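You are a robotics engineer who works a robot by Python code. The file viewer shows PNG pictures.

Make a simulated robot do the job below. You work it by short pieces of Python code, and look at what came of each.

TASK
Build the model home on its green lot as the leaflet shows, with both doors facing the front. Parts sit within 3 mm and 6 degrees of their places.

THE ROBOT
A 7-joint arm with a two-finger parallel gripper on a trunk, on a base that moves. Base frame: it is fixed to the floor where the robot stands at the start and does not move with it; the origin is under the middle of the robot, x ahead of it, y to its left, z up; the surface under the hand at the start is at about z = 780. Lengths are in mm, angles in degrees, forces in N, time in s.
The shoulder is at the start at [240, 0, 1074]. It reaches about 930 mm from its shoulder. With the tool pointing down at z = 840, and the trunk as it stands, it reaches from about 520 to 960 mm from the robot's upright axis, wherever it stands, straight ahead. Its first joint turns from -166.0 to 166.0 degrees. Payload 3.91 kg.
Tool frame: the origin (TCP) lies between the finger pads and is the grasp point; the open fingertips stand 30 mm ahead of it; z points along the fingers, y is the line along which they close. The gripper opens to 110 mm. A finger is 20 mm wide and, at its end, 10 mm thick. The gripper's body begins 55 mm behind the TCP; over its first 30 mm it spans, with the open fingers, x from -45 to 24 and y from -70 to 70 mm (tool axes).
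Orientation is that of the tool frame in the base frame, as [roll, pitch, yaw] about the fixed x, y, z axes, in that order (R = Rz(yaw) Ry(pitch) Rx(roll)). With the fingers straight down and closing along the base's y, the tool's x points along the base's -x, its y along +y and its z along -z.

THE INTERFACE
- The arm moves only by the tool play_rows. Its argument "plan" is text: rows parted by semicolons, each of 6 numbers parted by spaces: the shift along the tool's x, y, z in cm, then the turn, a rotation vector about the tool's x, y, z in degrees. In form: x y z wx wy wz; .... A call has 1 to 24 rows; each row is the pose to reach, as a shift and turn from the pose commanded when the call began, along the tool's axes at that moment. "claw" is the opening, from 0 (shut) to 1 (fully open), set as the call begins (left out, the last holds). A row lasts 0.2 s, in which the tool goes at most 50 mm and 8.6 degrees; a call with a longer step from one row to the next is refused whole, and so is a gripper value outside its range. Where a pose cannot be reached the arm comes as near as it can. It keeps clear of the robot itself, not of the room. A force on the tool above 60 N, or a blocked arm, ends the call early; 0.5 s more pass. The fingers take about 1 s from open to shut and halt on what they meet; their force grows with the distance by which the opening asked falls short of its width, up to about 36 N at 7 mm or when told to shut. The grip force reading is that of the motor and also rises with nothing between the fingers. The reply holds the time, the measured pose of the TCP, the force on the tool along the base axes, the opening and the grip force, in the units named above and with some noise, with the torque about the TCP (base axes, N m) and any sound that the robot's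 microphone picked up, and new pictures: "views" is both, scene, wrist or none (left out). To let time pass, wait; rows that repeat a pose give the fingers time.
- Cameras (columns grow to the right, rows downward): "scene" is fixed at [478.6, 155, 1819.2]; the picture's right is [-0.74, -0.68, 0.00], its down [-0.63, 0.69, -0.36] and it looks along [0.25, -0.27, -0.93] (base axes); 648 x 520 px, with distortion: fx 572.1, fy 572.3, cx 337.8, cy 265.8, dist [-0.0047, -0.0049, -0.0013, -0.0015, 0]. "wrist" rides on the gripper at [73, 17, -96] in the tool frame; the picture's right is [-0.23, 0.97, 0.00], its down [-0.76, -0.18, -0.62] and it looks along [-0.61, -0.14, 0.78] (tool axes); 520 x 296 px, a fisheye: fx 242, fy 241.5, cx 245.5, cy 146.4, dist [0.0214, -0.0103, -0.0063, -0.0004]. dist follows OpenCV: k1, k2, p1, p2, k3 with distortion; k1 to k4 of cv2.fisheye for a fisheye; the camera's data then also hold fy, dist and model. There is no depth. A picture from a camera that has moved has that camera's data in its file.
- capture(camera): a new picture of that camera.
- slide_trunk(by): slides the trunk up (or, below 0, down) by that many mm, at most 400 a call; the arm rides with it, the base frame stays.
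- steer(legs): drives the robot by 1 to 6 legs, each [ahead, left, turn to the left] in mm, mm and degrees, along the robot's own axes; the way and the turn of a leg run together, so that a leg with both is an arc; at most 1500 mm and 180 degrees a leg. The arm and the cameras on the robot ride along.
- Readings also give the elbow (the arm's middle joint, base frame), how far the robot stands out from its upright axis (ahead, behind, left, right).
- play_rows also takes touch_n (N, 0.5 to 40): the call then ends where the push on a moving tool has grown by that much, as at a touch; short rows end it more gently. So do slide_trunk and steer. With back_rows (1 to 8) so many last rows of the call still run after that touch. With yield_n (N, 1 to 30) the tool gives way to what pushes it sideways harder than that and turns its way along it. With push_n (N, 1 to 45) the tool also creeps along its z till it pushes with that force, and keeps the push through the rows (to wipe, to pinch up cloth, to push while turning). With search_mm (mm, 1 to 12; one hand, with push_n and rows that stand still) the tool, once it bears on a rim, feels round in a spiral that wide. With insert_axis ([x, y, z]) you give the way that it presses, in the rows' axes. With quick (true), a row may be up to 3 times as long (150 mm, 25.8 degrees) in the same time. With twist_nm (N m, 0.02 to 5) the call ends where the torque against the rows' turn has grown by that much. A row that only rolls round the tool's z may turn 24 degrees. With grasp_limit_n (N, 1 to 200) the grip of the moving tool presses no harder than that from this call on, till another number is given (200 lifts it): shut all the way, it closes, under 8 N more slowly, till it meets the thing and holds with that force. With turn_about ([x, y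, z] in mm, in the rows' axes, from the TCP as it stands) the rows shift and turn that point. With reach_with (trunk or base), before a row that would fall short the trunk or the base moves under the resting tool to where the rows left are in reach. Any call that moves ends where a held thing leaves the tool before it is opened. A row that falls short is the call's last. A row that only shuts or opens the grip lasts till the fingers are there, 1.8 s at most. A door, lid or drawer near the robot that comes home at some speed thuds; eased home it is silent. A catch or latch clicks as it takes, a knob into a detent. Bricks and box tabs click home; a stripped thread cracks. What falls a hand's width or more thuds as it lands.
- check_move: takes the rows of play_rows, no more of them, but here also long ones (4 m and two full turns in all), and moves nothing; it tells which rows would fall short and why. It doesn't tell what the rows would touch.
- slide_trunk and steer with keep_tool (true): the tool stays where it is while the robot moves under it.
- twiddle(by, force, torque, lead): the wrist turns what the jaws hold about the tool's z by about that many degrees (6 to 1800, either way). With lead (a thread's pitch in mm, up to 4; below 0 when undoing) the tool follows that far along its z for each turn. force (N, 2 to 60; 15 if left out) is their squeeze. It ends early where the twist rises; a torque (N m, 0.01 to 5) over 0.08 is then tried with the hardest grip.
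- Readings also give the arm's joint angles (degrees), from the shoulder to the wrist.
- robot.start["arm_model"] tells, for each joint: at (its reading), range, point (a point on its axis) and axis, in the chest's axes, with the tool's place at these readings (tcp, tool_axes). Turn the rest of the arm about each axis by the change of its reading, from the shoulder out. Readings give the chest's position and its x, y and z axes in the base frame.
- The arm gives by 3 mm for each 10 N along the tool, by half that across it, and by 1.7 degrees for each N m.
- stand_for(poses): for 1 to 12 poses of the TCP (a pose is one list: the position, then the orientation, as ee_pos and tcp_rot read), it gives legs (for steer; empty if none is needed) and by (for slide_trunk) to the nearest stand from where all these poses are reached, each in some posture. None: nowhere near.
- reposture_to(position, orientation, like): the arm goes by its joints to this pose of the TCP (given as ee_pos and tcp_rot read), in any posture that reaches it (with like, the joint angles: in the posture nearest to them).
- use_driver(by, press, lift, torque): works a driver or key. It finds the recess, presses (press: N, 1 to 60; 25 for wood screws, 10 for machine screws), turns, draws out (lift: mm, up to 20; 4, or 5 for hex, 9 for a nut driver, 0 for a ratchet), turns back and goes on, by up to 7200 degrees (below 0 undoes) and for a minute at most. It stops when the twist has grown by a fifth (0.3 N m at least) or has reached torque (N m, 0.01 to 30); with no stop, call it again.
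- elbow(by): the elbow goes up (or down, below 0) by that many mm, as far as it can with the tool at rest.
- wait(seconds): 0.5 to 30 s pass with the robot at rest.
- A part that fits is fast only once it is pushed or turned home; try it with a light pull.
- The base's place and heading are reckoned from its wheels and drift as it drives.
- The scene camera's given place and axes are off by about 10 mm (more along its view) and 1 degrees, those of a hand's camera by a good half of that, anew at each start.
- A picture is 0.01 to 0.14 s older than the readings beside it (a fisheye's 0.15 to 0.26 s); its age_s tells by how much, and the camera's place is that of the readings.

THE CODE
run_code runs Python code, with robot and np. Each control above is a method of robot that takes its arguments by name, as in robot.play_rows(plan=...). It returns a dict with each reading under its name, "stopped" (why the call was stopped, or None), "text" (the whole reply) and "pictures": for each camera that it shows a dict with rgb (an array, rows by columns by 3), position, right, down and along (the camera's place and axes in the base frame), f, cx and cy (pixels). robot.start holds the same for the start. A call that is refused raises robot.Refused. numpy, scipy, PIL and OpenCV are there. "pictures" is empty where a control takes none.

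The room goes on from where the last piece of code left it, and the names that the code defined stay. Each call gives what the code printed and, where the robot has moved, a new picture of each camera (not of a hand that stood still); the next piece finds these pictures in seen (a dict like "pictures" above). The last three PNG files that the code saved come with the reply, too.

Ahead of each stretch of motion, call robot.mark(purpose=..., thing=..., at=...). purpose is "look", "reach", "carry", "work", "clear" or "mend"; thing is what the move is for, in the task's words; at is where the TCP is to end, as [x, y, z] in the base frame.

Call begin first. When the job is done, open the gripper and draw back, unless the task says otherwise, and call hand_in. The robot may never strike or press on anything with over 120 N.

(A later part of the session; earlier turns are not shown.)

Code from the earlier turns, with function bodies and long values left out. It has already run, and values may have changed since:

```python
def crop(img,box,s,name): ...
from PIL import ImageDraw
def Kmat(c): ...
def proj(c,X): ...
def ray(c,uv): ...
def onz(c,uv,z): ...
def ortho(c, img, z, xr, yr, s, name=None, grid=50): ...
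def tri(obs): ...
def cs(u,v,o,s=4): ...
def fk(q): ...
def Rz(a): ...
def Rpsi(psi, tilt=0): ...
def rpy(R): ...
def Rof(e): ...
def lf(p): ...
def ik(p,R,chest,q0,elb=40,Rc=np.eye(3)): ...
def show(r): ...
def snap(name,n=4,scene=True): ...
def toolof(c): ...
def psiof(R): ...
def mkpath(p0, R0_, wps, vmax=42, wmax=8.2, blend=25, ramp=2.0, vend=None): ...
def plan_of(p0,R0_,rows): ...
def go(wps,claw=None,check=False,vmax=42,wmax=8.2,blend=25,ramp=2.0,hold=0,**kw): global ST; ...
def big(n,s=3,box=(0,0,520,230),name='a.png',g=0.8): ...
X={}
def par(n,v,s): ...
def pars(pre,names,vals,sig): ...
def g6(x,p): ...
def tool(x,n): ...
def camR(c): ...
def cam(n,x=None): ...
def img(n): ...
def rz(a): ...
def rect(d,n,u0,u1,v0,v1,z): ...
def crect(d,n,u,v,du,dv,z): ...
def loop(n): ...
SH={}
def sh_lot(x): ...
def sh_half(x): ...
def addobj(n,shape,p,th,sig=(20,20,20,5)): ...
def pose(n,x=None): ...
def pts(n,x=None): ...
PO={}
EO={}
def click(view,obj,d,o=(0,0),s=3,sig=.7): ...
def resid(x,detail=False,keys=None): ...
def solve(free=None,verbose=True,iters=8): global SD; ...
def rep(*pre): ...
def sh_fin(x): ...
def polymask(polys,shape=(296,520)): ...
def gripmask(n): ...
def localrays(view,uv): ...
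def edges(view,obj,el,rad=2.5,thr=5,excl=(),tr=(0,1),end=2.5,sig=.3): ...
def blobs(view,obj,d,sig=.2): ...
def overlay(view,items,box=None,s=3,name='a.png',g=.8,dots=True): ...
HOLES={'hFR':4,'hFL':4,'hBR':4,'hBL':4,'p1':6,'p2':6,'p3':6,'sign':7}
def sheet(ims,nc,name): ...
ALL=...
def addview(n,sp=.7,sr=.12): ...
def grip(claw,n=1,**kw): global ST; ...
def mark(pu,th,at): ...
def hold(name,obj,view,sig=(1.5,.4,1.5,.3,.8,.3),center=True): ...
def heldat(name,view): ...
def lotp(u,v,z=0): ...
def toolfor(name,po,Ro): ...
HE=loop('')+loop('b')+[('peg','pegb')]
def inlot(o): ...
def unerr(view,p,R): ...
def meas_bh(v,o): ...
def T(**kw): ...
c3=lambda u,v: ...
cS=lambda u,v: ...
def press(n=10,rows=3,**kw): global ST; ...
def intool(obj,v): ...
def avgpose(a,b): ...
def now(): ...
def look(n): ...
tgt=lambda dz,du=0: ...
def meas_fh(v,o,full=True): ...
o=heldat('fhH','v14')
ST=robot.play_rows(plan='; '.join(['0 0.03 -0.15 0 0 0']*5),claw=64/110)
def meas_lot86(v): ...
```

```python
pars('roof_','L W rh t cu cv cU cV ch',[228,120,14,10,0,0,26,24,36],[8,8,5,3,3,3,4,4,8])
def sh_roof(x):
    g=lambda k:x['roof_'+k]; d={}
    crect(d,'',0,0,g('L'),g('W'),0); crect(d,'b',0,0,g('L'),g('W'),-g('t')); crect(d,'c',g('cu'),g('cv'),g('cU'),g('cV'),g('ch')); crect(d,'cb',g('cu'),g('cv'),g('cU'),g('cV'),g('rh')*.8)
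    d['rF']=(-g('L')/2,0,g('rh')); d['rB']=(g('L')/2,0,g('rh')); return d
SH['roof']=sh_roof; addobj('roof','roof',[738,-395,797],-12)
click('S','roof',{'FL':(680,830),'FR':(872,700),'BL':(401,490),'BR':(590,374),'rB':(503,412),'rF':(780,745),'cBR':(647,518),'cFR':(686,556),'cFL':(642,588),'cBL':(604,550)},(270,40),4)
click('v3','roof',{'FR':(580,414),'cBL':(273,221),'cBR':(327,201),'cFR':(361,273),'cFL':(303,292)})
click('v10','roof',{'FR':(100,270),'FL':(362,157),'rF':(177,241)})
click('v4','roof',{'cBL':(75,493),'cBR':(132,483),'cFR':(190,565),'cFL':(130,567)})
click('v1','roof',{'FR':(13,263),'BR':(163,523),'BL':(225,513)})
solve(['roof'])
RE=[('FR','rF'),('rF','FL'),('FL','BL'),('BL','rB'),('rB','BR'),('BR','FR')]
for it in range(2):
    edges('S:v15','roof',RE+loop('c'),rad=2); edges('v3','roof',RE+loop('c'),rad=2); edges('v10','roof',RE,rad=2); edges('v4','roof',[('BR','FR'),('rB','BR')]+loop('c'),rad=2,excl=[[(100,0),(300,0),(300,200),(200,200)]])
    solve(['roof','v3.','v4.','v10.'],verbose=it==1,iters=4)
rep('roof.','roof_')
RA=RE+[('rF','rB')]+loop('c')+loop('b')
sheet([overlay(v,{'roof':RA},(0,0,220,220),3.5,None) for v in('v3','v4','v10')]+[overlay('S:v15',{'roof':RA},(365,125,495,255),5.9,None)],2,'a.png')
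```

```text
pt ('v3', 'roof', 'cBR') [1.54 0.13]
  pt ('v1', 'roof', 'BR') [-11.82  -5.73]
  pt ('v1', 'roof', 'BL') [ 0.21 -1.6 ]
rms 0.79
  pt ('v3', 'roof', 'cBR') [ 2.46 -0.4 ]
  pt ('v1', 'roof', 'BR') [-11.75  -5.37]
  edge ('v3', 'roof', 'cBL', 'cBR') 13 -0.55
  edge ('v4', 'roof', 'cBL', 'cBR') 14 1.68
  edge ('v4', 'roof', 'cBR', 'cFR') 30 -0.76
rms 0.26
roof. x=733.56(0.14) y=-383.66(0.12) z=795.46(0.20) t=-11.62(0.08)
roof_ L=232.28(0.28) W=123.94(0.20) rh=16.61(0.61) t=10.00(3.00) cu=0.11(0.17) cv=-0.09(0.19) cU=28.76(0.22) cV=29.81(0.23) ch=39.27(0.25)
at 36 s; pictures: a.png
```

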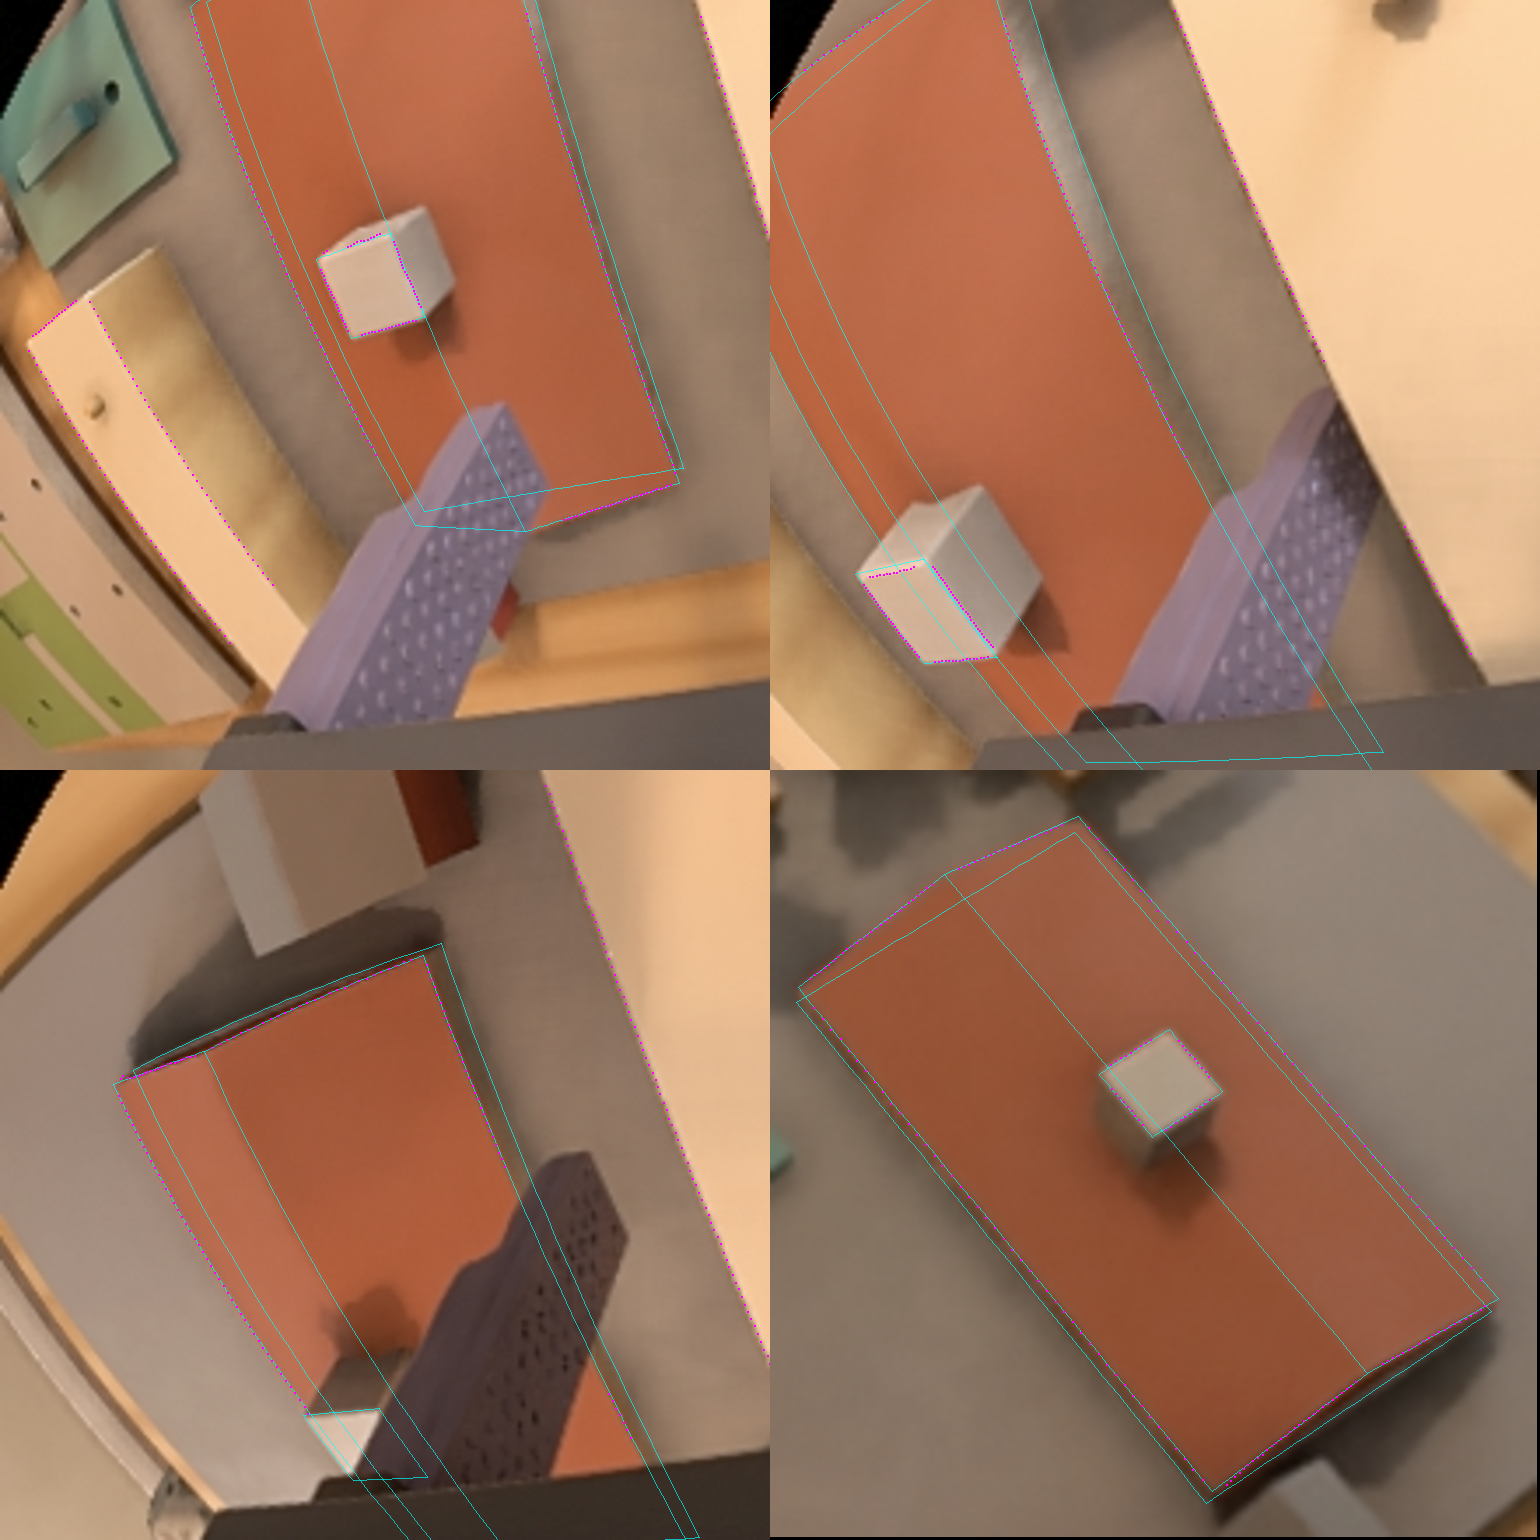

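```python
PO.pop(('v1','roof','BR'))
p0,Ra=now(); pr,Rr=pose('roof'); Rg=Rpsi(X['roof.t']); tg=pr+[0,0,47.5]
mark('reach','roof',tg)
go([(p0+[0,0,55],Ra),(pr+[0,0,150],Rg)],blend=35,claw=58/110)
look('v16')
for it in range(2):
    edges('v16','roof',RE+loop('c'),rad=3-it); edges('S:v16','bhP',[('FR','FL'),('FL','BL'),('BL','BR')]) if False else None
    solve(['roof','v16.'],verbose=it==1,iters=4)
rep('roof.','roof_','v16.')
overlay('v16',{'roof':RA},name='a.png')
overlay('S:v16',{'fhP':loop(''),'bhP':loop('')},(135,265,305,425),6,'b.png')
```

```text
t 39.9 pos [733.8, -384.1, 944.8] rot [-179.9, -0.2, 168.1] F [1.1, 0.1, 0.7] T [-0.01, 0.0, 0.0] w 57.5 ff 0.2 
 q [-24.0, 99.0, 84.9, 110.9, 79.6, 91.4, 104.6] chest [243.2, -140.2, 1075.1] base [103.3, -141.3, 0.2] stopped None
  joints allow a turn about the tool's z of [70.0, -280.0]
 rows 16 now [ 733.49 -385.5   944.64] psi -11.83 err [-0.07 -1.84 -0.82] [-0.13  0.25 -0.21]
  pt ('v3', 'roof', 'cBR') [ 2.45 -0.57]
  pt ('v4', 'roof', 'cFR') [ 1.6  -0.61]
  edge ('v4', 'roof', 'cBL', 'cBR') 14 1.88
  edge ('v4', 'roof', 'cBR', 'cFR') 30 -0.69
rms 0.27
roof. x=733.52(0.09) y=-383.64(0.08) z=795.48(0.13) t=-11.63(0.07)
roof_ L=232.25(0.15) W=124.00(0.17) rh=17.05(0.45) t=10.00(3.00) cu=0.23(0.13) cv=-0.07(0.12) cU=28.96(0.15) cV=29.93(0.16) ch=39.21(0.17)
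v16. x=-0.45(0.25) y=-0.39(0.27) z=-0.87(0.40) a=-0.04(0.10) b=0.05(0.10) c=0.17(0.15)
at 40 s; pictures: scene, wrist, a.png, b.png
```

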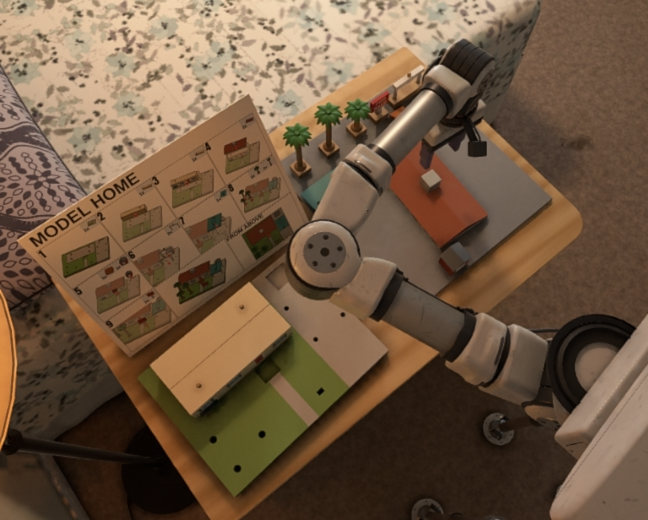

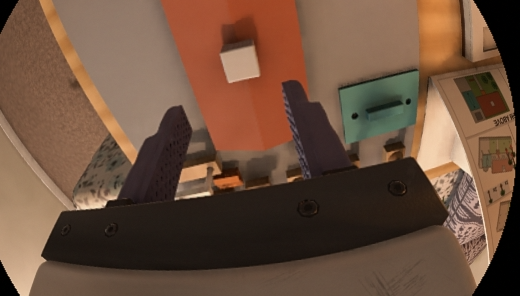

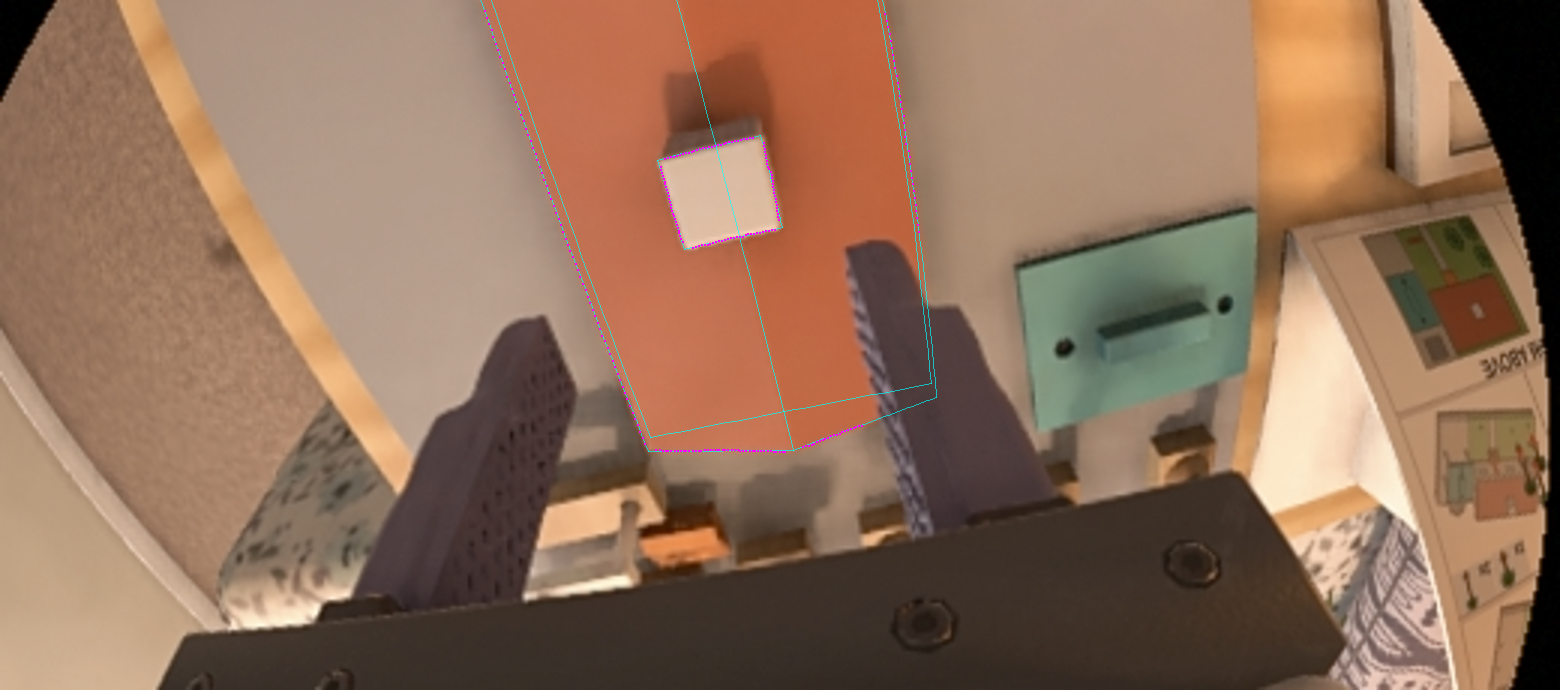

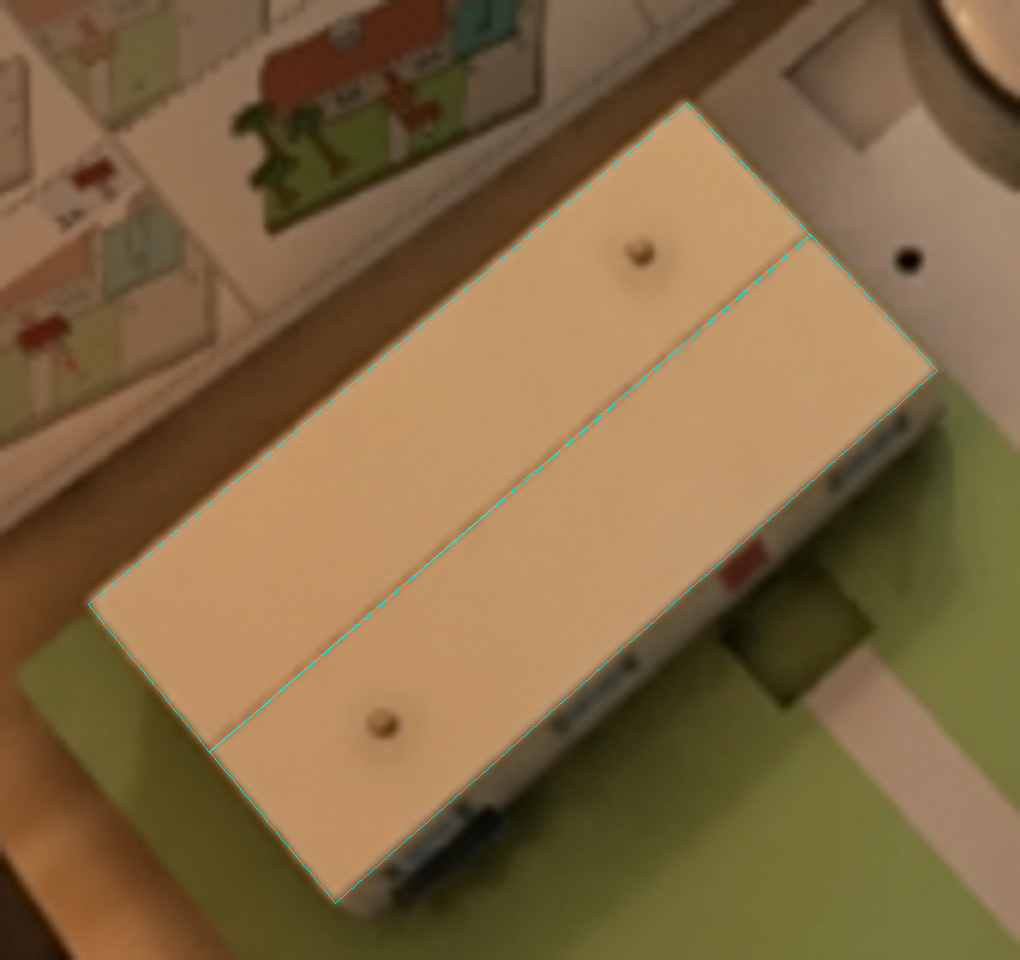

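```python
edges('S:v16','bhP',[('FR','FL'),('FL','BL'),('BL','BR')]); edges('S:v16','fhP',[('FR','FL'),('FL','BL'),('BL','BR')]); edges('v15','fhP',[('FL','BL')],tr=(0,.5))
solve(['fhP.'],iters=3); print(inlot('fhP'),inlot('bhP'))
pr,Rr=pose('roof')
go([unerr('v16',pr+[0,0,48],Rg)],vmax=30)
look('v17')
if not ST['stopped']:
    grip(0,grasp_limit_n=30); look('v18')
    for v in['v17']:
        edges(v,'roof',RE+loop('c'),rad=3); solve([v+'.'],iters=4)
    print(intool('roof','v17'))
    hold('roofH','roof','v17',sig=(1,.4,1,.3,.8,.3))
if not ST['stopped'] and 26<ST['gripper_width']<32:
    tgt=lambda dz:toolfor('roofH',lotp(62.3,35.9,60+dz),rz(X['lot.t']+90))
    p,R=tgt(20); p0,Ra=now()
    mark('carry','roof',tgt(0)[0])
    go([(p0+[0,0,95],Ra),(np.array([735,-130,955]),Rpsi(40)),(p+[0,0,25],R),(p,R)],blend=45,vmax=38,ramp=2.5)
    look('v19'); o=heldat('roofH','v19')
    sheet([overlay('v18',{heldat('roofH','v18'):RA},name=None),overlay('v19',{'lot':ALL['lot'][:4]+list(HOLES),o:RA},name=None)],1,'a.png')
    overlay('S:v19',{o:RE},(130,255,310,425),6,'b.png')
```

```text
rms 0.1
(array([34.31, 35.93, 50.9 ]), array([ 0.  ,  0.  , 89.92])) (array([90.08, 35.92, 49.79]), array([  0. ,   0. , -90.1]))
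t 41.6 pos [731.6, -382.1, 846.2] rot [-179.9, -0.2, 168.2] F [-0.7, -0.3, 0.0] T [0.04, -0.02, -0.03] w 57.5 ff 0.1 
 q [-24.2, 91.5, 94.7, 112.5, 90.1, 84.9, 103.6] chest [244.4, -140.7, 1075.2] base [103.3, -141.3, 0.2] stopped None
  joints allow a turn about the tool's z of [60.0, -270.0]
 rows 6 now [ 732.24 -382.54  845.96] psi -11.80 err [-1.73  0.72  1.61] [-0.14  0.22 -0.01]
t 43.2 pos [731.4, -382.2, 846.3] rot [180.0, -0.1, 168.2] F [-0.1, -0.3, 1.0] T [-0.06, 0.17, 0.04] w 29.5 ff 27.5 
 q [-24.1, 91.6, 94.8, 112.5, 90.2, 85.0, 103.4] chest [244.5, -140.6, 1075.2] base [103.3, -141.3, 0.2] stopped None
  mean force [0.01, -0.25, -0.08]
  joints allow a turn about the tool's z of [60.0, -270.0]
  edge ('v17', 'roof', 'cFR', 'cFL') 19 0.8
  edge ('v17', 'roof', 'cFL', 'cBL') 37 1.64
rms 0.31
(array([-2.03, -0.44, 49.92]), array([ 0.15, -0.06,  0.21]))
t 47.7 pos [778.8, 126.6, 930.7] rot [-179.9, -0.2, -93.4] F [0.1, 0.3, -1.9] T [-0.01, -0.03, -0.01] w 29.5 ff 27.2 
 q [-82.2, 97.0, 86.6, 100.7, 82.4, 91.8, 74.7] chest [245.0, -140.3, 1073.5] base [103.3, -141.3, 0.2] stopped None
  joints allow a turn about the tool's z of [90.0, -250.0]
 rows 20 now [779.16 126.42 931.75] psi 86.57 err [ 0.64  1.52 -0.05] [-0.07 -0.15 -0.14]
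at 48 s; pictures: scene, wrist, a.png, b.png
```

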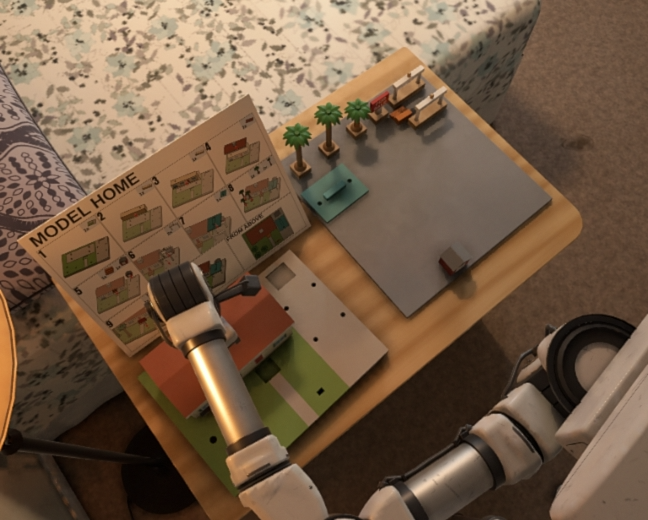

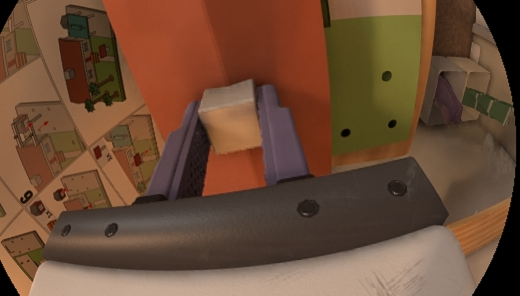

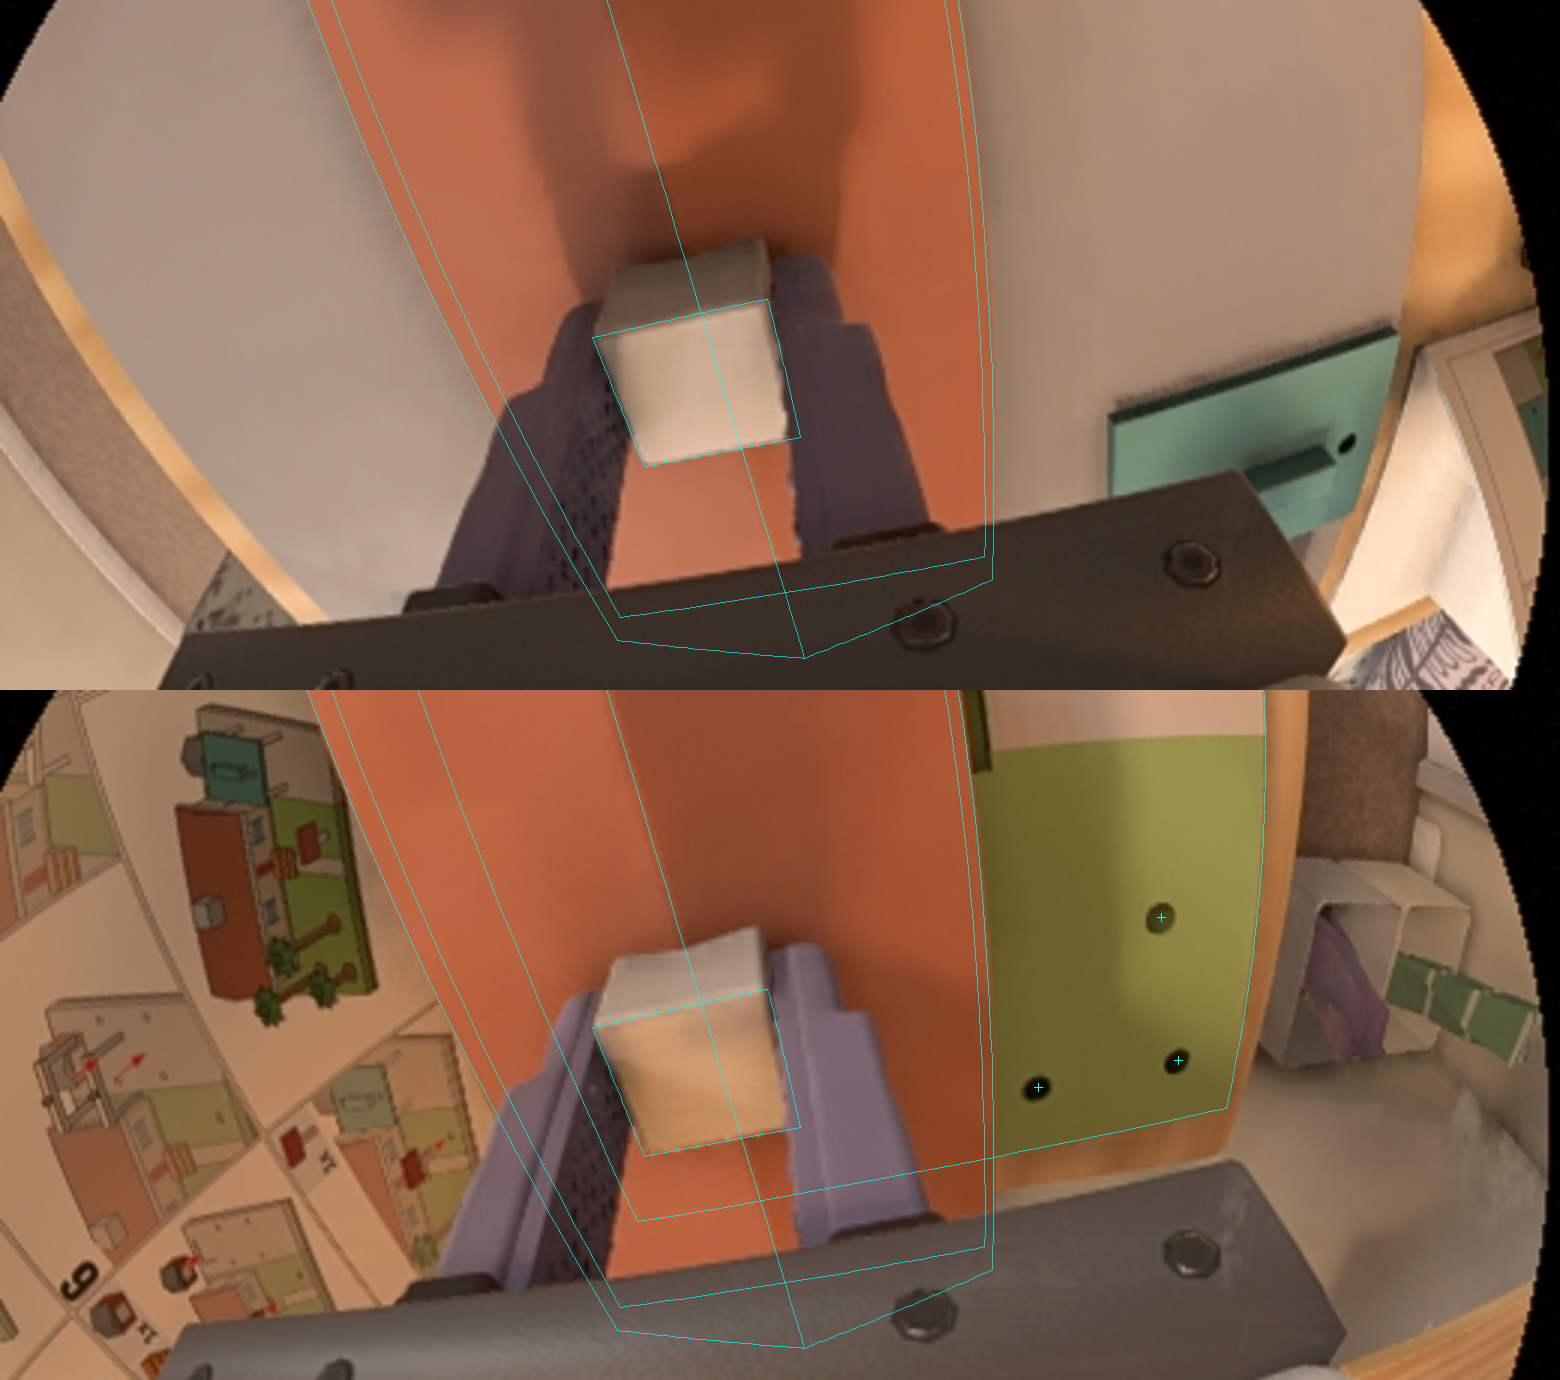

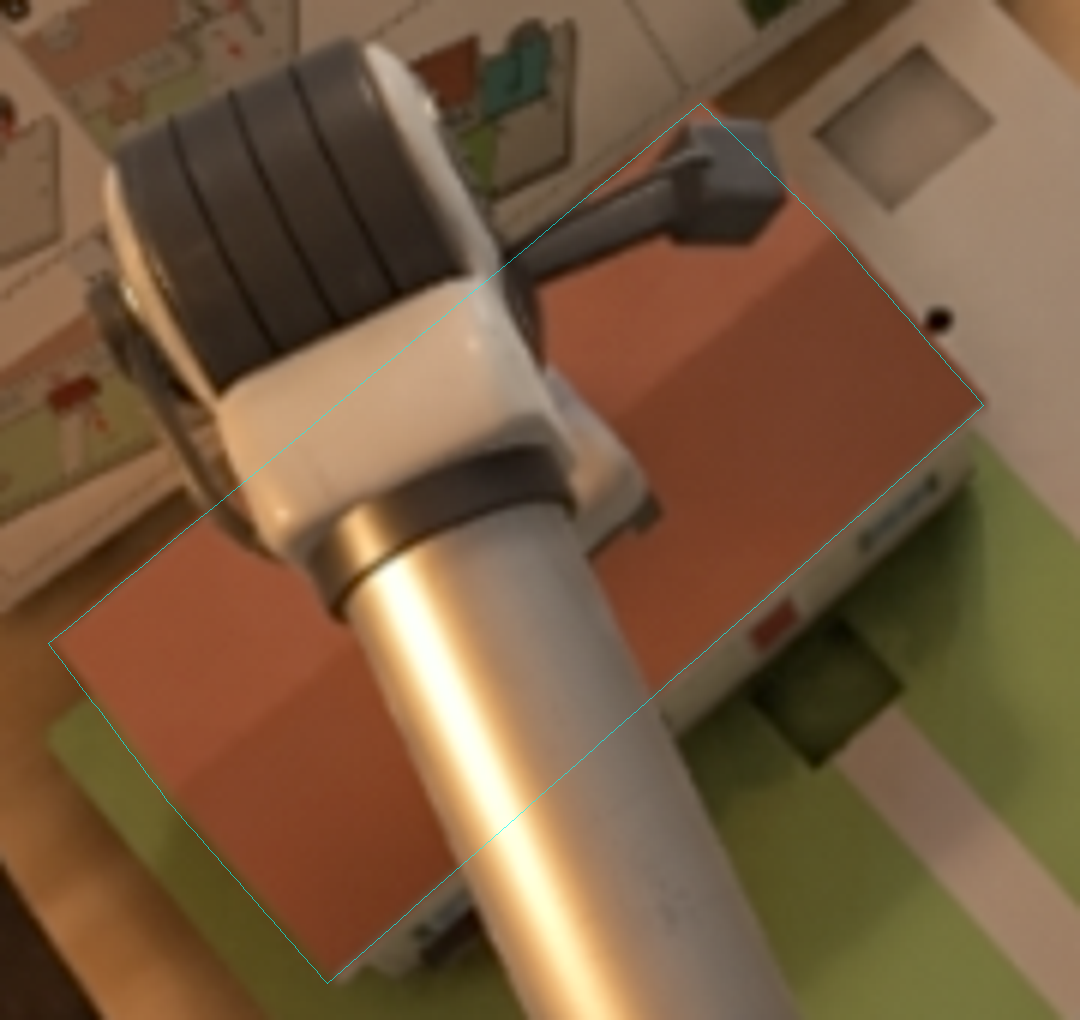

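```python
for k in [('v17','roof','cFL','cBL'),('v4','roof','cBL','cBR'),('start','lot','shedBL','shedBR')]: EO.pop(k,None)
def meas_roof(v,o,full=True):
  for it in range(2):
    edges(v,'lot',[('stFR','stFL'),('FR','FL')],rad=2.5); edges(v,'lot',[('FL','BL')],tr=(0,.38)); blobs(v,'lot',{'p1':6,'p2':6,'p3':6},sig=.3)
    edges(v,o,[('FL','BL'),('BR','FR'),('cBL','cBR')],rad=2.5); s='S:'+v
    edges(s,o,[('BL','rB'),('rB','BR'),('rF','FL')]); edges(s,o,[('FL','BL'),('BR','FR')],tr=(0,.2),rad=2);edges(s,o,[('BL','FL')],tr=(0,.15),rad=2);edges(s,o,[('FR','BR')],tr=(0,.22),rad=2)
    solve(None if full else [v+'.'],verbose=False,iters=3)
  rep(v+'.','roofH.'); print(inlot(o),inlot('fhP')[0],inlot('bhP')[0])
meas_roof('v19',o); rep('H.','S.','lot.')
```

```text
v19. x=-0.05(0.31) y=-0.48(0.38) z=0.36(0.41) a=-0.00(0.09) b=0.07(0.10) c=0.05(0.10)
roofH. x=-1.32(0.33) y=-0.05(0.17) z=49.34(0.59) a=-0.17(0.25) b=-0.12(0.31) c=0.00(0.13)
(array([62.68, 36.  , 81.  ]), array([ 0.09, -0.06, 89.89])) [34.27 36.02 50.14] [90.17 35.94 50.17]
H. x=-7.46(0.29) y=3.97(0.20) z=2.15(0.59) a=-0.49(0.11) b=0.12(0.11) c=0.14(0.09) f=0.09(0.00) cx=0.25(0.52) cy=0.35(0.43)
S. x=4.85(2.20) y=3.83(1.93) z=1.06(2.58) a=-0.19(0.08) b=0.48(0.12) c=0.99(0.05) f=0.05(0.00)
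lot. x=714.65(0.29) y=94.78(0.32) z=801.77(0.64) t=-3.27(0.06)
at 48 s; pictures: none, as the robot has not moved
```

```python
go([unerr('v19',*tgt(13)),unerr('v19',*tgt(-5))],vmax=4,blend=2,touch_n=9)
look('v20'); o=heldat('roofH','v20'); meas_roof('v20',o,False)
```

```text
t 50.1 pos [776.8, 125.6, 911.3] rot [-179.9, -0.2, -92.9] F [-0.3, -0.1, 0.3] T [0.0, 0.14, 0.01] w 29.5 ff 27.8 
 q [-82.3, 95.6, 88.4, 101.3, 84.1, 90.3, 74.0] chest [244.9, -140.4, 1073.4] base [103.3, -141.3, 0.2] stopped stopped in row 9: the force on the tool changed by as much as was asked; the commanded pose now lies on the row's line, as far along as the tool got
  joints allow a turn about the tool's z of [90.0, -250.0]
  stopped in row 9 the force on the tool changed by as much as was asked; the commanded pose now lies on the row's line, as far along as the tool got
 rows 9 now [777.71 125.55 911.57] psi 87.14 err [-0.98 -0.85  5.82] [0.   0.11 0.46]
v20. x=0.69(0.19) y=0.12(0.17) z=0.39(0.31) a=0.01(0.09) b=-0.01(0.09) c=-0.06(0.06)
roofH. x=-1.32(0.00) y=-0.05(0.00) z=49.34(0.00) a=-0.17(0.00) b=-0.12(0.00) c=0.00(0.00)
(array([62.04, 35.64, 60.85]), array([ 0.03, -0.01, 90.35])) [34.27 36.02 50.14] [90.17 35.94 50.17]
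at 50 s; pictures: scene, wrist
```

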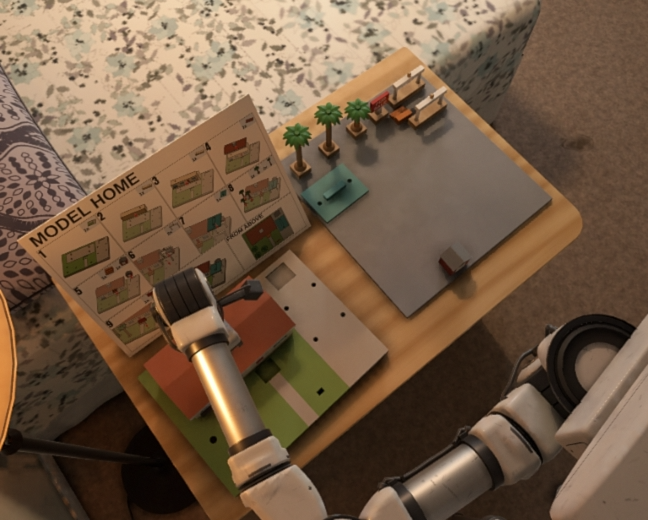

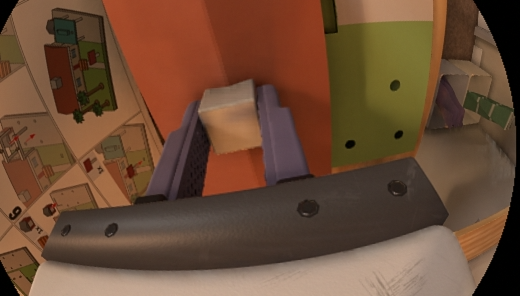

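```python
def zoom(view,box,s,g=.8,step=5,items={}):
    im=overlay(view,items,box,s,None,g,dots=False); d=ImageDraw.Draw(im,'RGBA')
    for u in range(-(-box[0]//step)*step,box[2],step):
        x=(u-box[0]+.5)*s; d.line([(x,0),(x,8)],fill=(255,255,0)); 
        if u%(2*step)==0: d.text((x-8,9),str(u),fill=(255,255,0))
    for v in range(-(-box[1]//step)*step,box[3],step):
        y=(v-box[1]+.5)*s; d.line([(0,y),(8,y)],fill=(255,255,0)); 
        if v%(2*step)==0: d.text((10,y-5),str(v),fill=(255,255,0))
    return im
zoom('S:v20',(340,60,455,145),12).save('a.png')
zoom('v1',(10,160,100,220),14,g=1.2).save('b.png')
zoom('v16',(165,145,285,205),11).save('c.png')
```

```text
at 50 s; pictures: a.png, b.png, c.png
```

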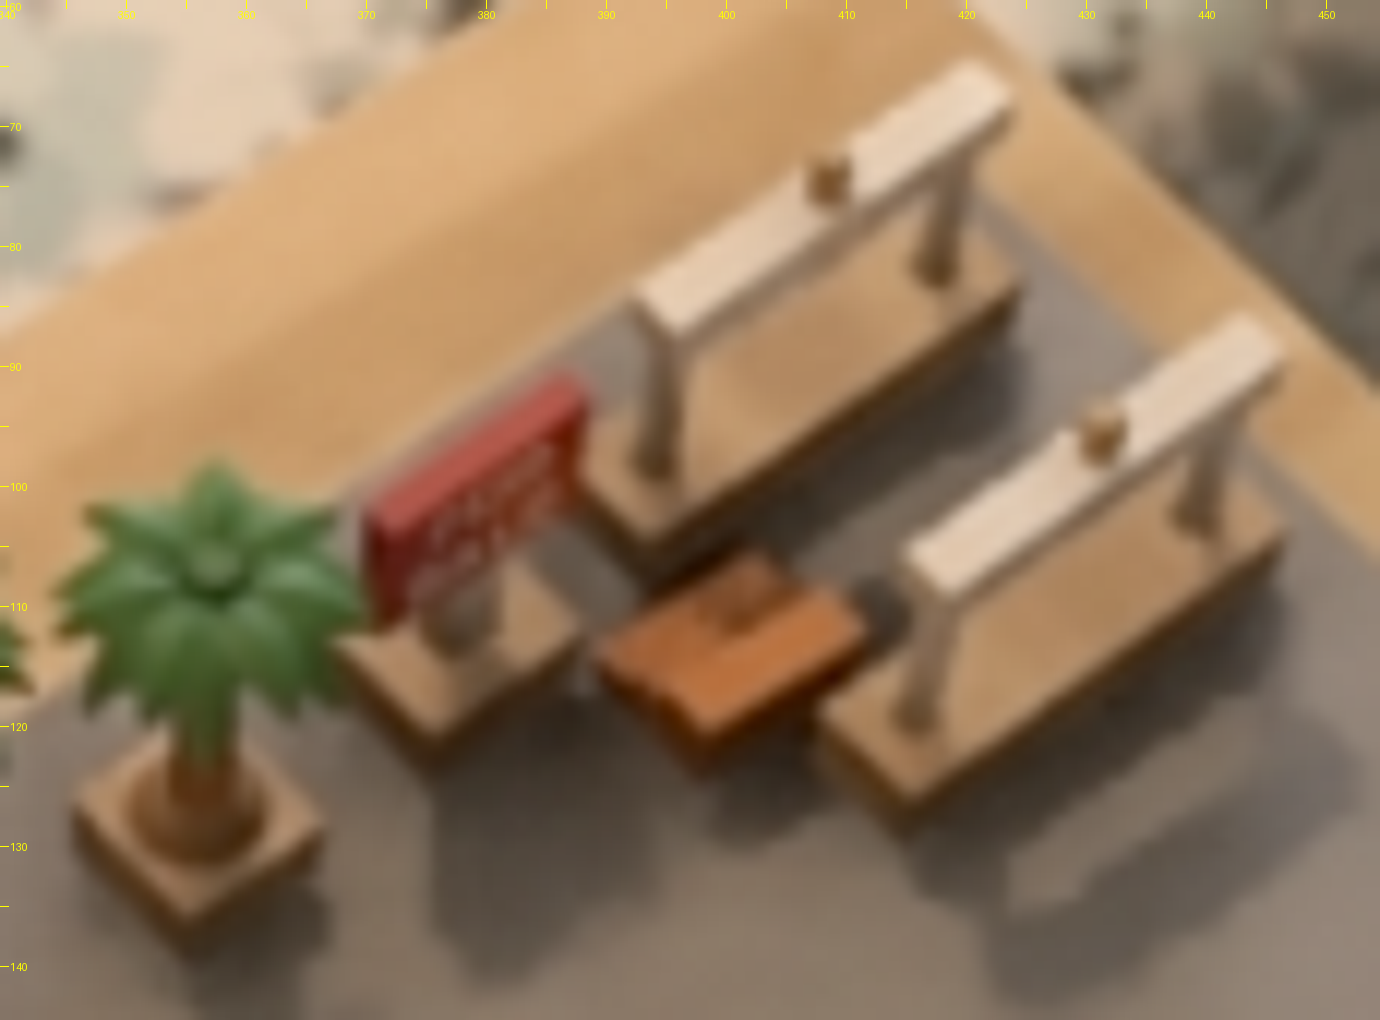

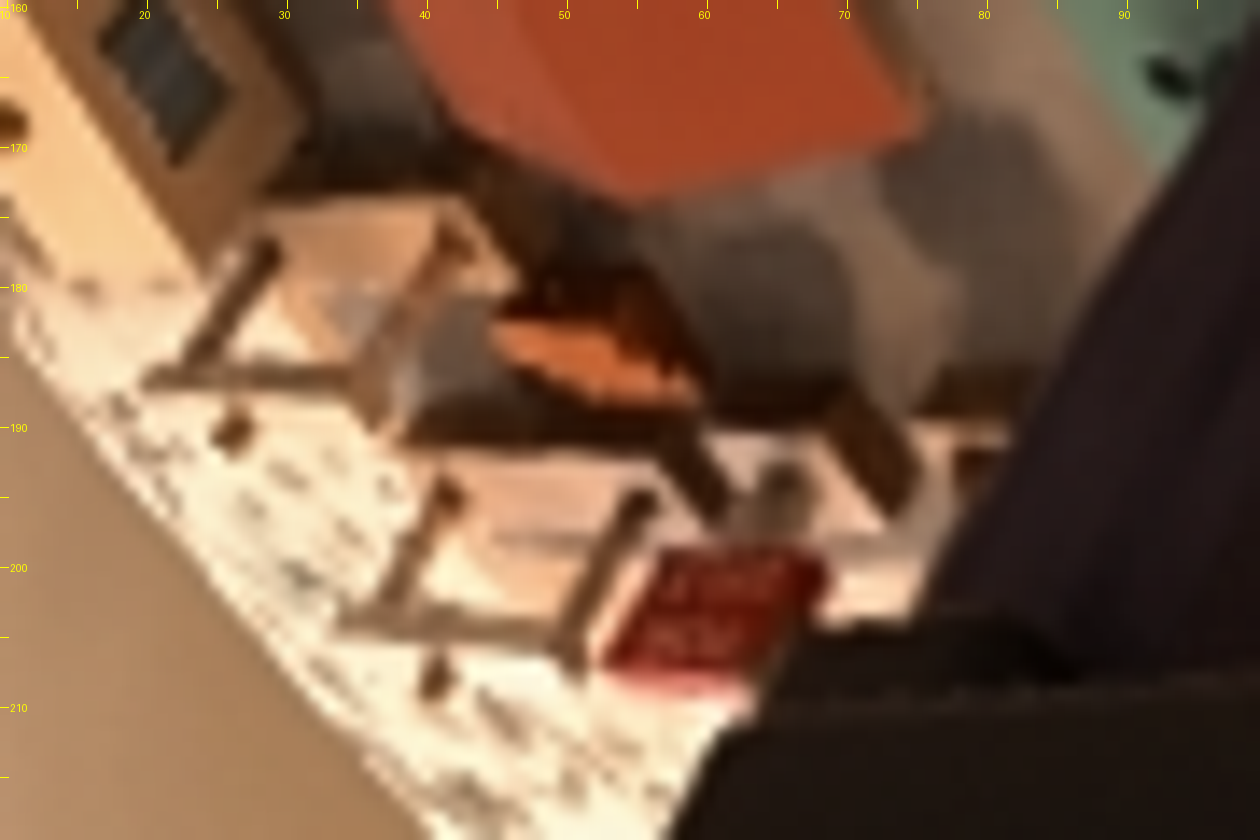

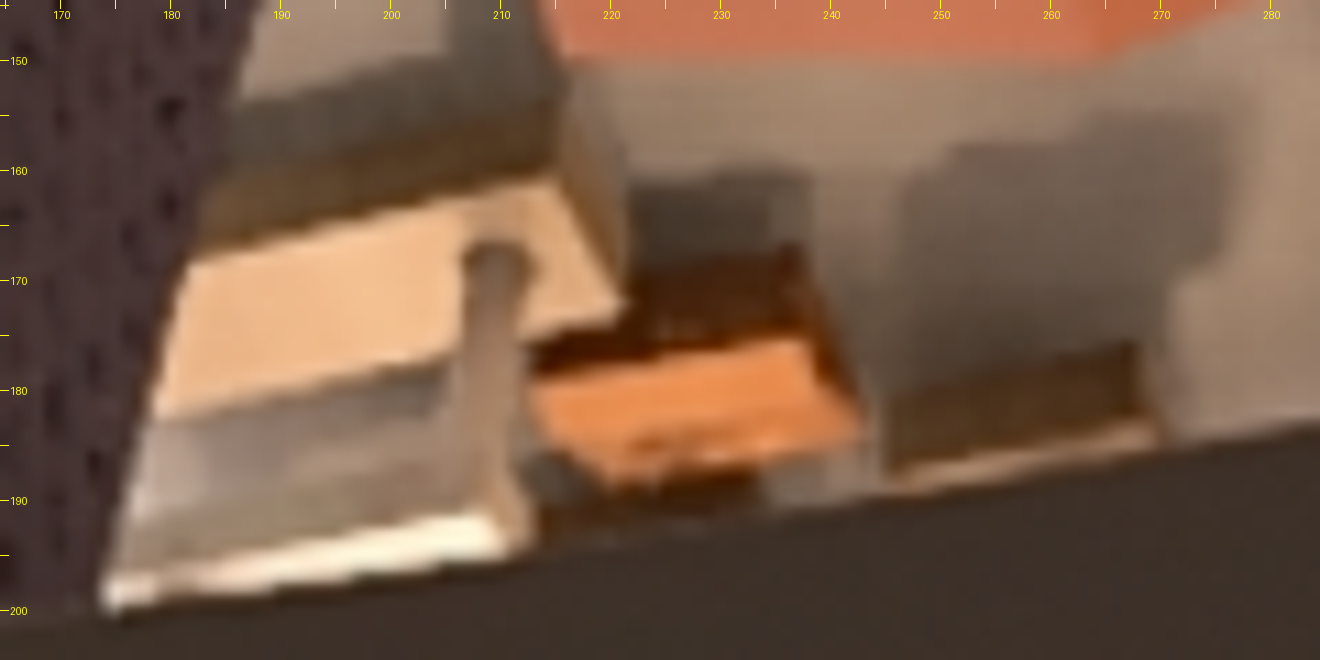

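```python
a=lambda u,v:cs(u,v,(340,60),12); b=lambda u,v:cs(u,v,(10,160),14); c_=lambda u,v:cs(u,v,(165,145),11)
for n,k in {'frN peg':dict(S=a(1102,440),v1=b(233,433)),'frF peg':dict(S=a(828,182),v1=b(436,680)),'frN FL top':dict(S=a(950,598),v16=c_(490,515)),'frN BL top':dict(S=a(903,555),v16=c_(513,555)),
 'standN FL':dict(S=a(912,800),v16=c_(555,178),v1=b(452,197)),'standN BL':dict(S=a(818,712),v16=c_(622,312)),
 'step top FL':dict(S=a(705,742),v16=c_(808,340),v1=b(612,318)),'step top FR':dict(S=a(872,630),v1=b(490,320)),'step low BL':dict(S=a(594,655),v16=c_(866,432),v1=b(703,402)),'step bot FL':dict(S=a(700,780),v16=c_(800,243),v1=b(645,265)),
 'sign top FR':dict(S=a(592,400),v1=b(598,668)),'sign top FL':dict(S=a(388,535),v1=b(765,675)),
 'palm1':dict(S=cS(109,375),v2=c3(100,416)),'palm2':dict(S=cS(235,290),v2=c3(10,262)),'palm3':dict(S=cS(352,272),v2=c3(30,70)),
 'p1stand':dict(S=cS(166,510),v2=c3(240,247),v16=c3(1160,457)),'carp handle':dict(S=cS(303,580),v2=c3(330,145),v16=c3(1105,340))}.items():
    print(n,*T(**k))
sheet([zoom('v2',(0,0,100,160),8),zoom('S:v20',(275,90,380,185),8)],2,'a.png')
```

```text
frN peg [ 851.72 -521.36  851.39] [array([0.1, 0. ]), array([0., 0.])]
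frF peg [ 921.27 -530.09  851.04] [array([0.1, 0. ]), array([0., 0.])]
frN FL top [ 850.38 -480.09  849.48] [array([ 0.1, -0.1]), array([ 0.1, -0.1])]
frN BL top [ 865.08 -486.77  841.25] [array([ 0.1, -0.1]), array([ 0.2, -0.1])]
standN FL [ 845.11 -473.9   802.76] [array([ 0.1, -0. ]), array([ 0.1, -0.2]), array([0. , 0.1])]
standN BL [ 870.69 -478.88  799.27] [array([ 0.1, -0.2]), array([ 0.3, -0.3])]
step top FL [ 880.88 -458.44  801.64] [array([-0.3, -0.3]), array([-0.1, -1.3]), array([-0.2,  0.3])]
step top FR [ 874.68 -496.77  801.17] [array([-0.2, -0.1]), array([-0.1, -0.1])]
step low BL [ 909.59 -463.63  793.52] [array([ 0.1, -0.1]), array([0.2, 0.1]), array([ 0. , -0.1])]
step bot FL [ 881.34 -460.5   785.55] [array([-0.2,  0.3]), array([-0.3,  0.2]), array([-0.,  0.])]
sign top FR [ 920.52 -466.89  851.38] [array([-0.1, -0. ]), array([-0., -0.])]
sign top FL [ 929.39 -424.25  847.39] [array([-0.3, -0.1]), array([-0.2, -0.2])]
palm1 [ 953.78 -238.36  916.7 ] [array([ 0. , -0.2]), array([0.2, 0. ])]
palm2 [ 944.38 -313.64  917.28] [array([ 0.3, -0.7]), array([0.8, 0.3])]
palm3 [ 932.27 -383.77  871.87] [array([-0. ,  0.1]), array([-0.1, -0.1])]
p1stand [ 935.45 -251.73  801.17] [array([ 0.1, -0.1]), array([-0.2,  0.4]), array([-0.2, -0.4])]
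carp handle [ 858.17 -271.37  799.94] [array([-0. , -0.3]), array([-0.3,  0.3]), array([-0.1, -0.8])]
at 50 s; pictures: a.png
```

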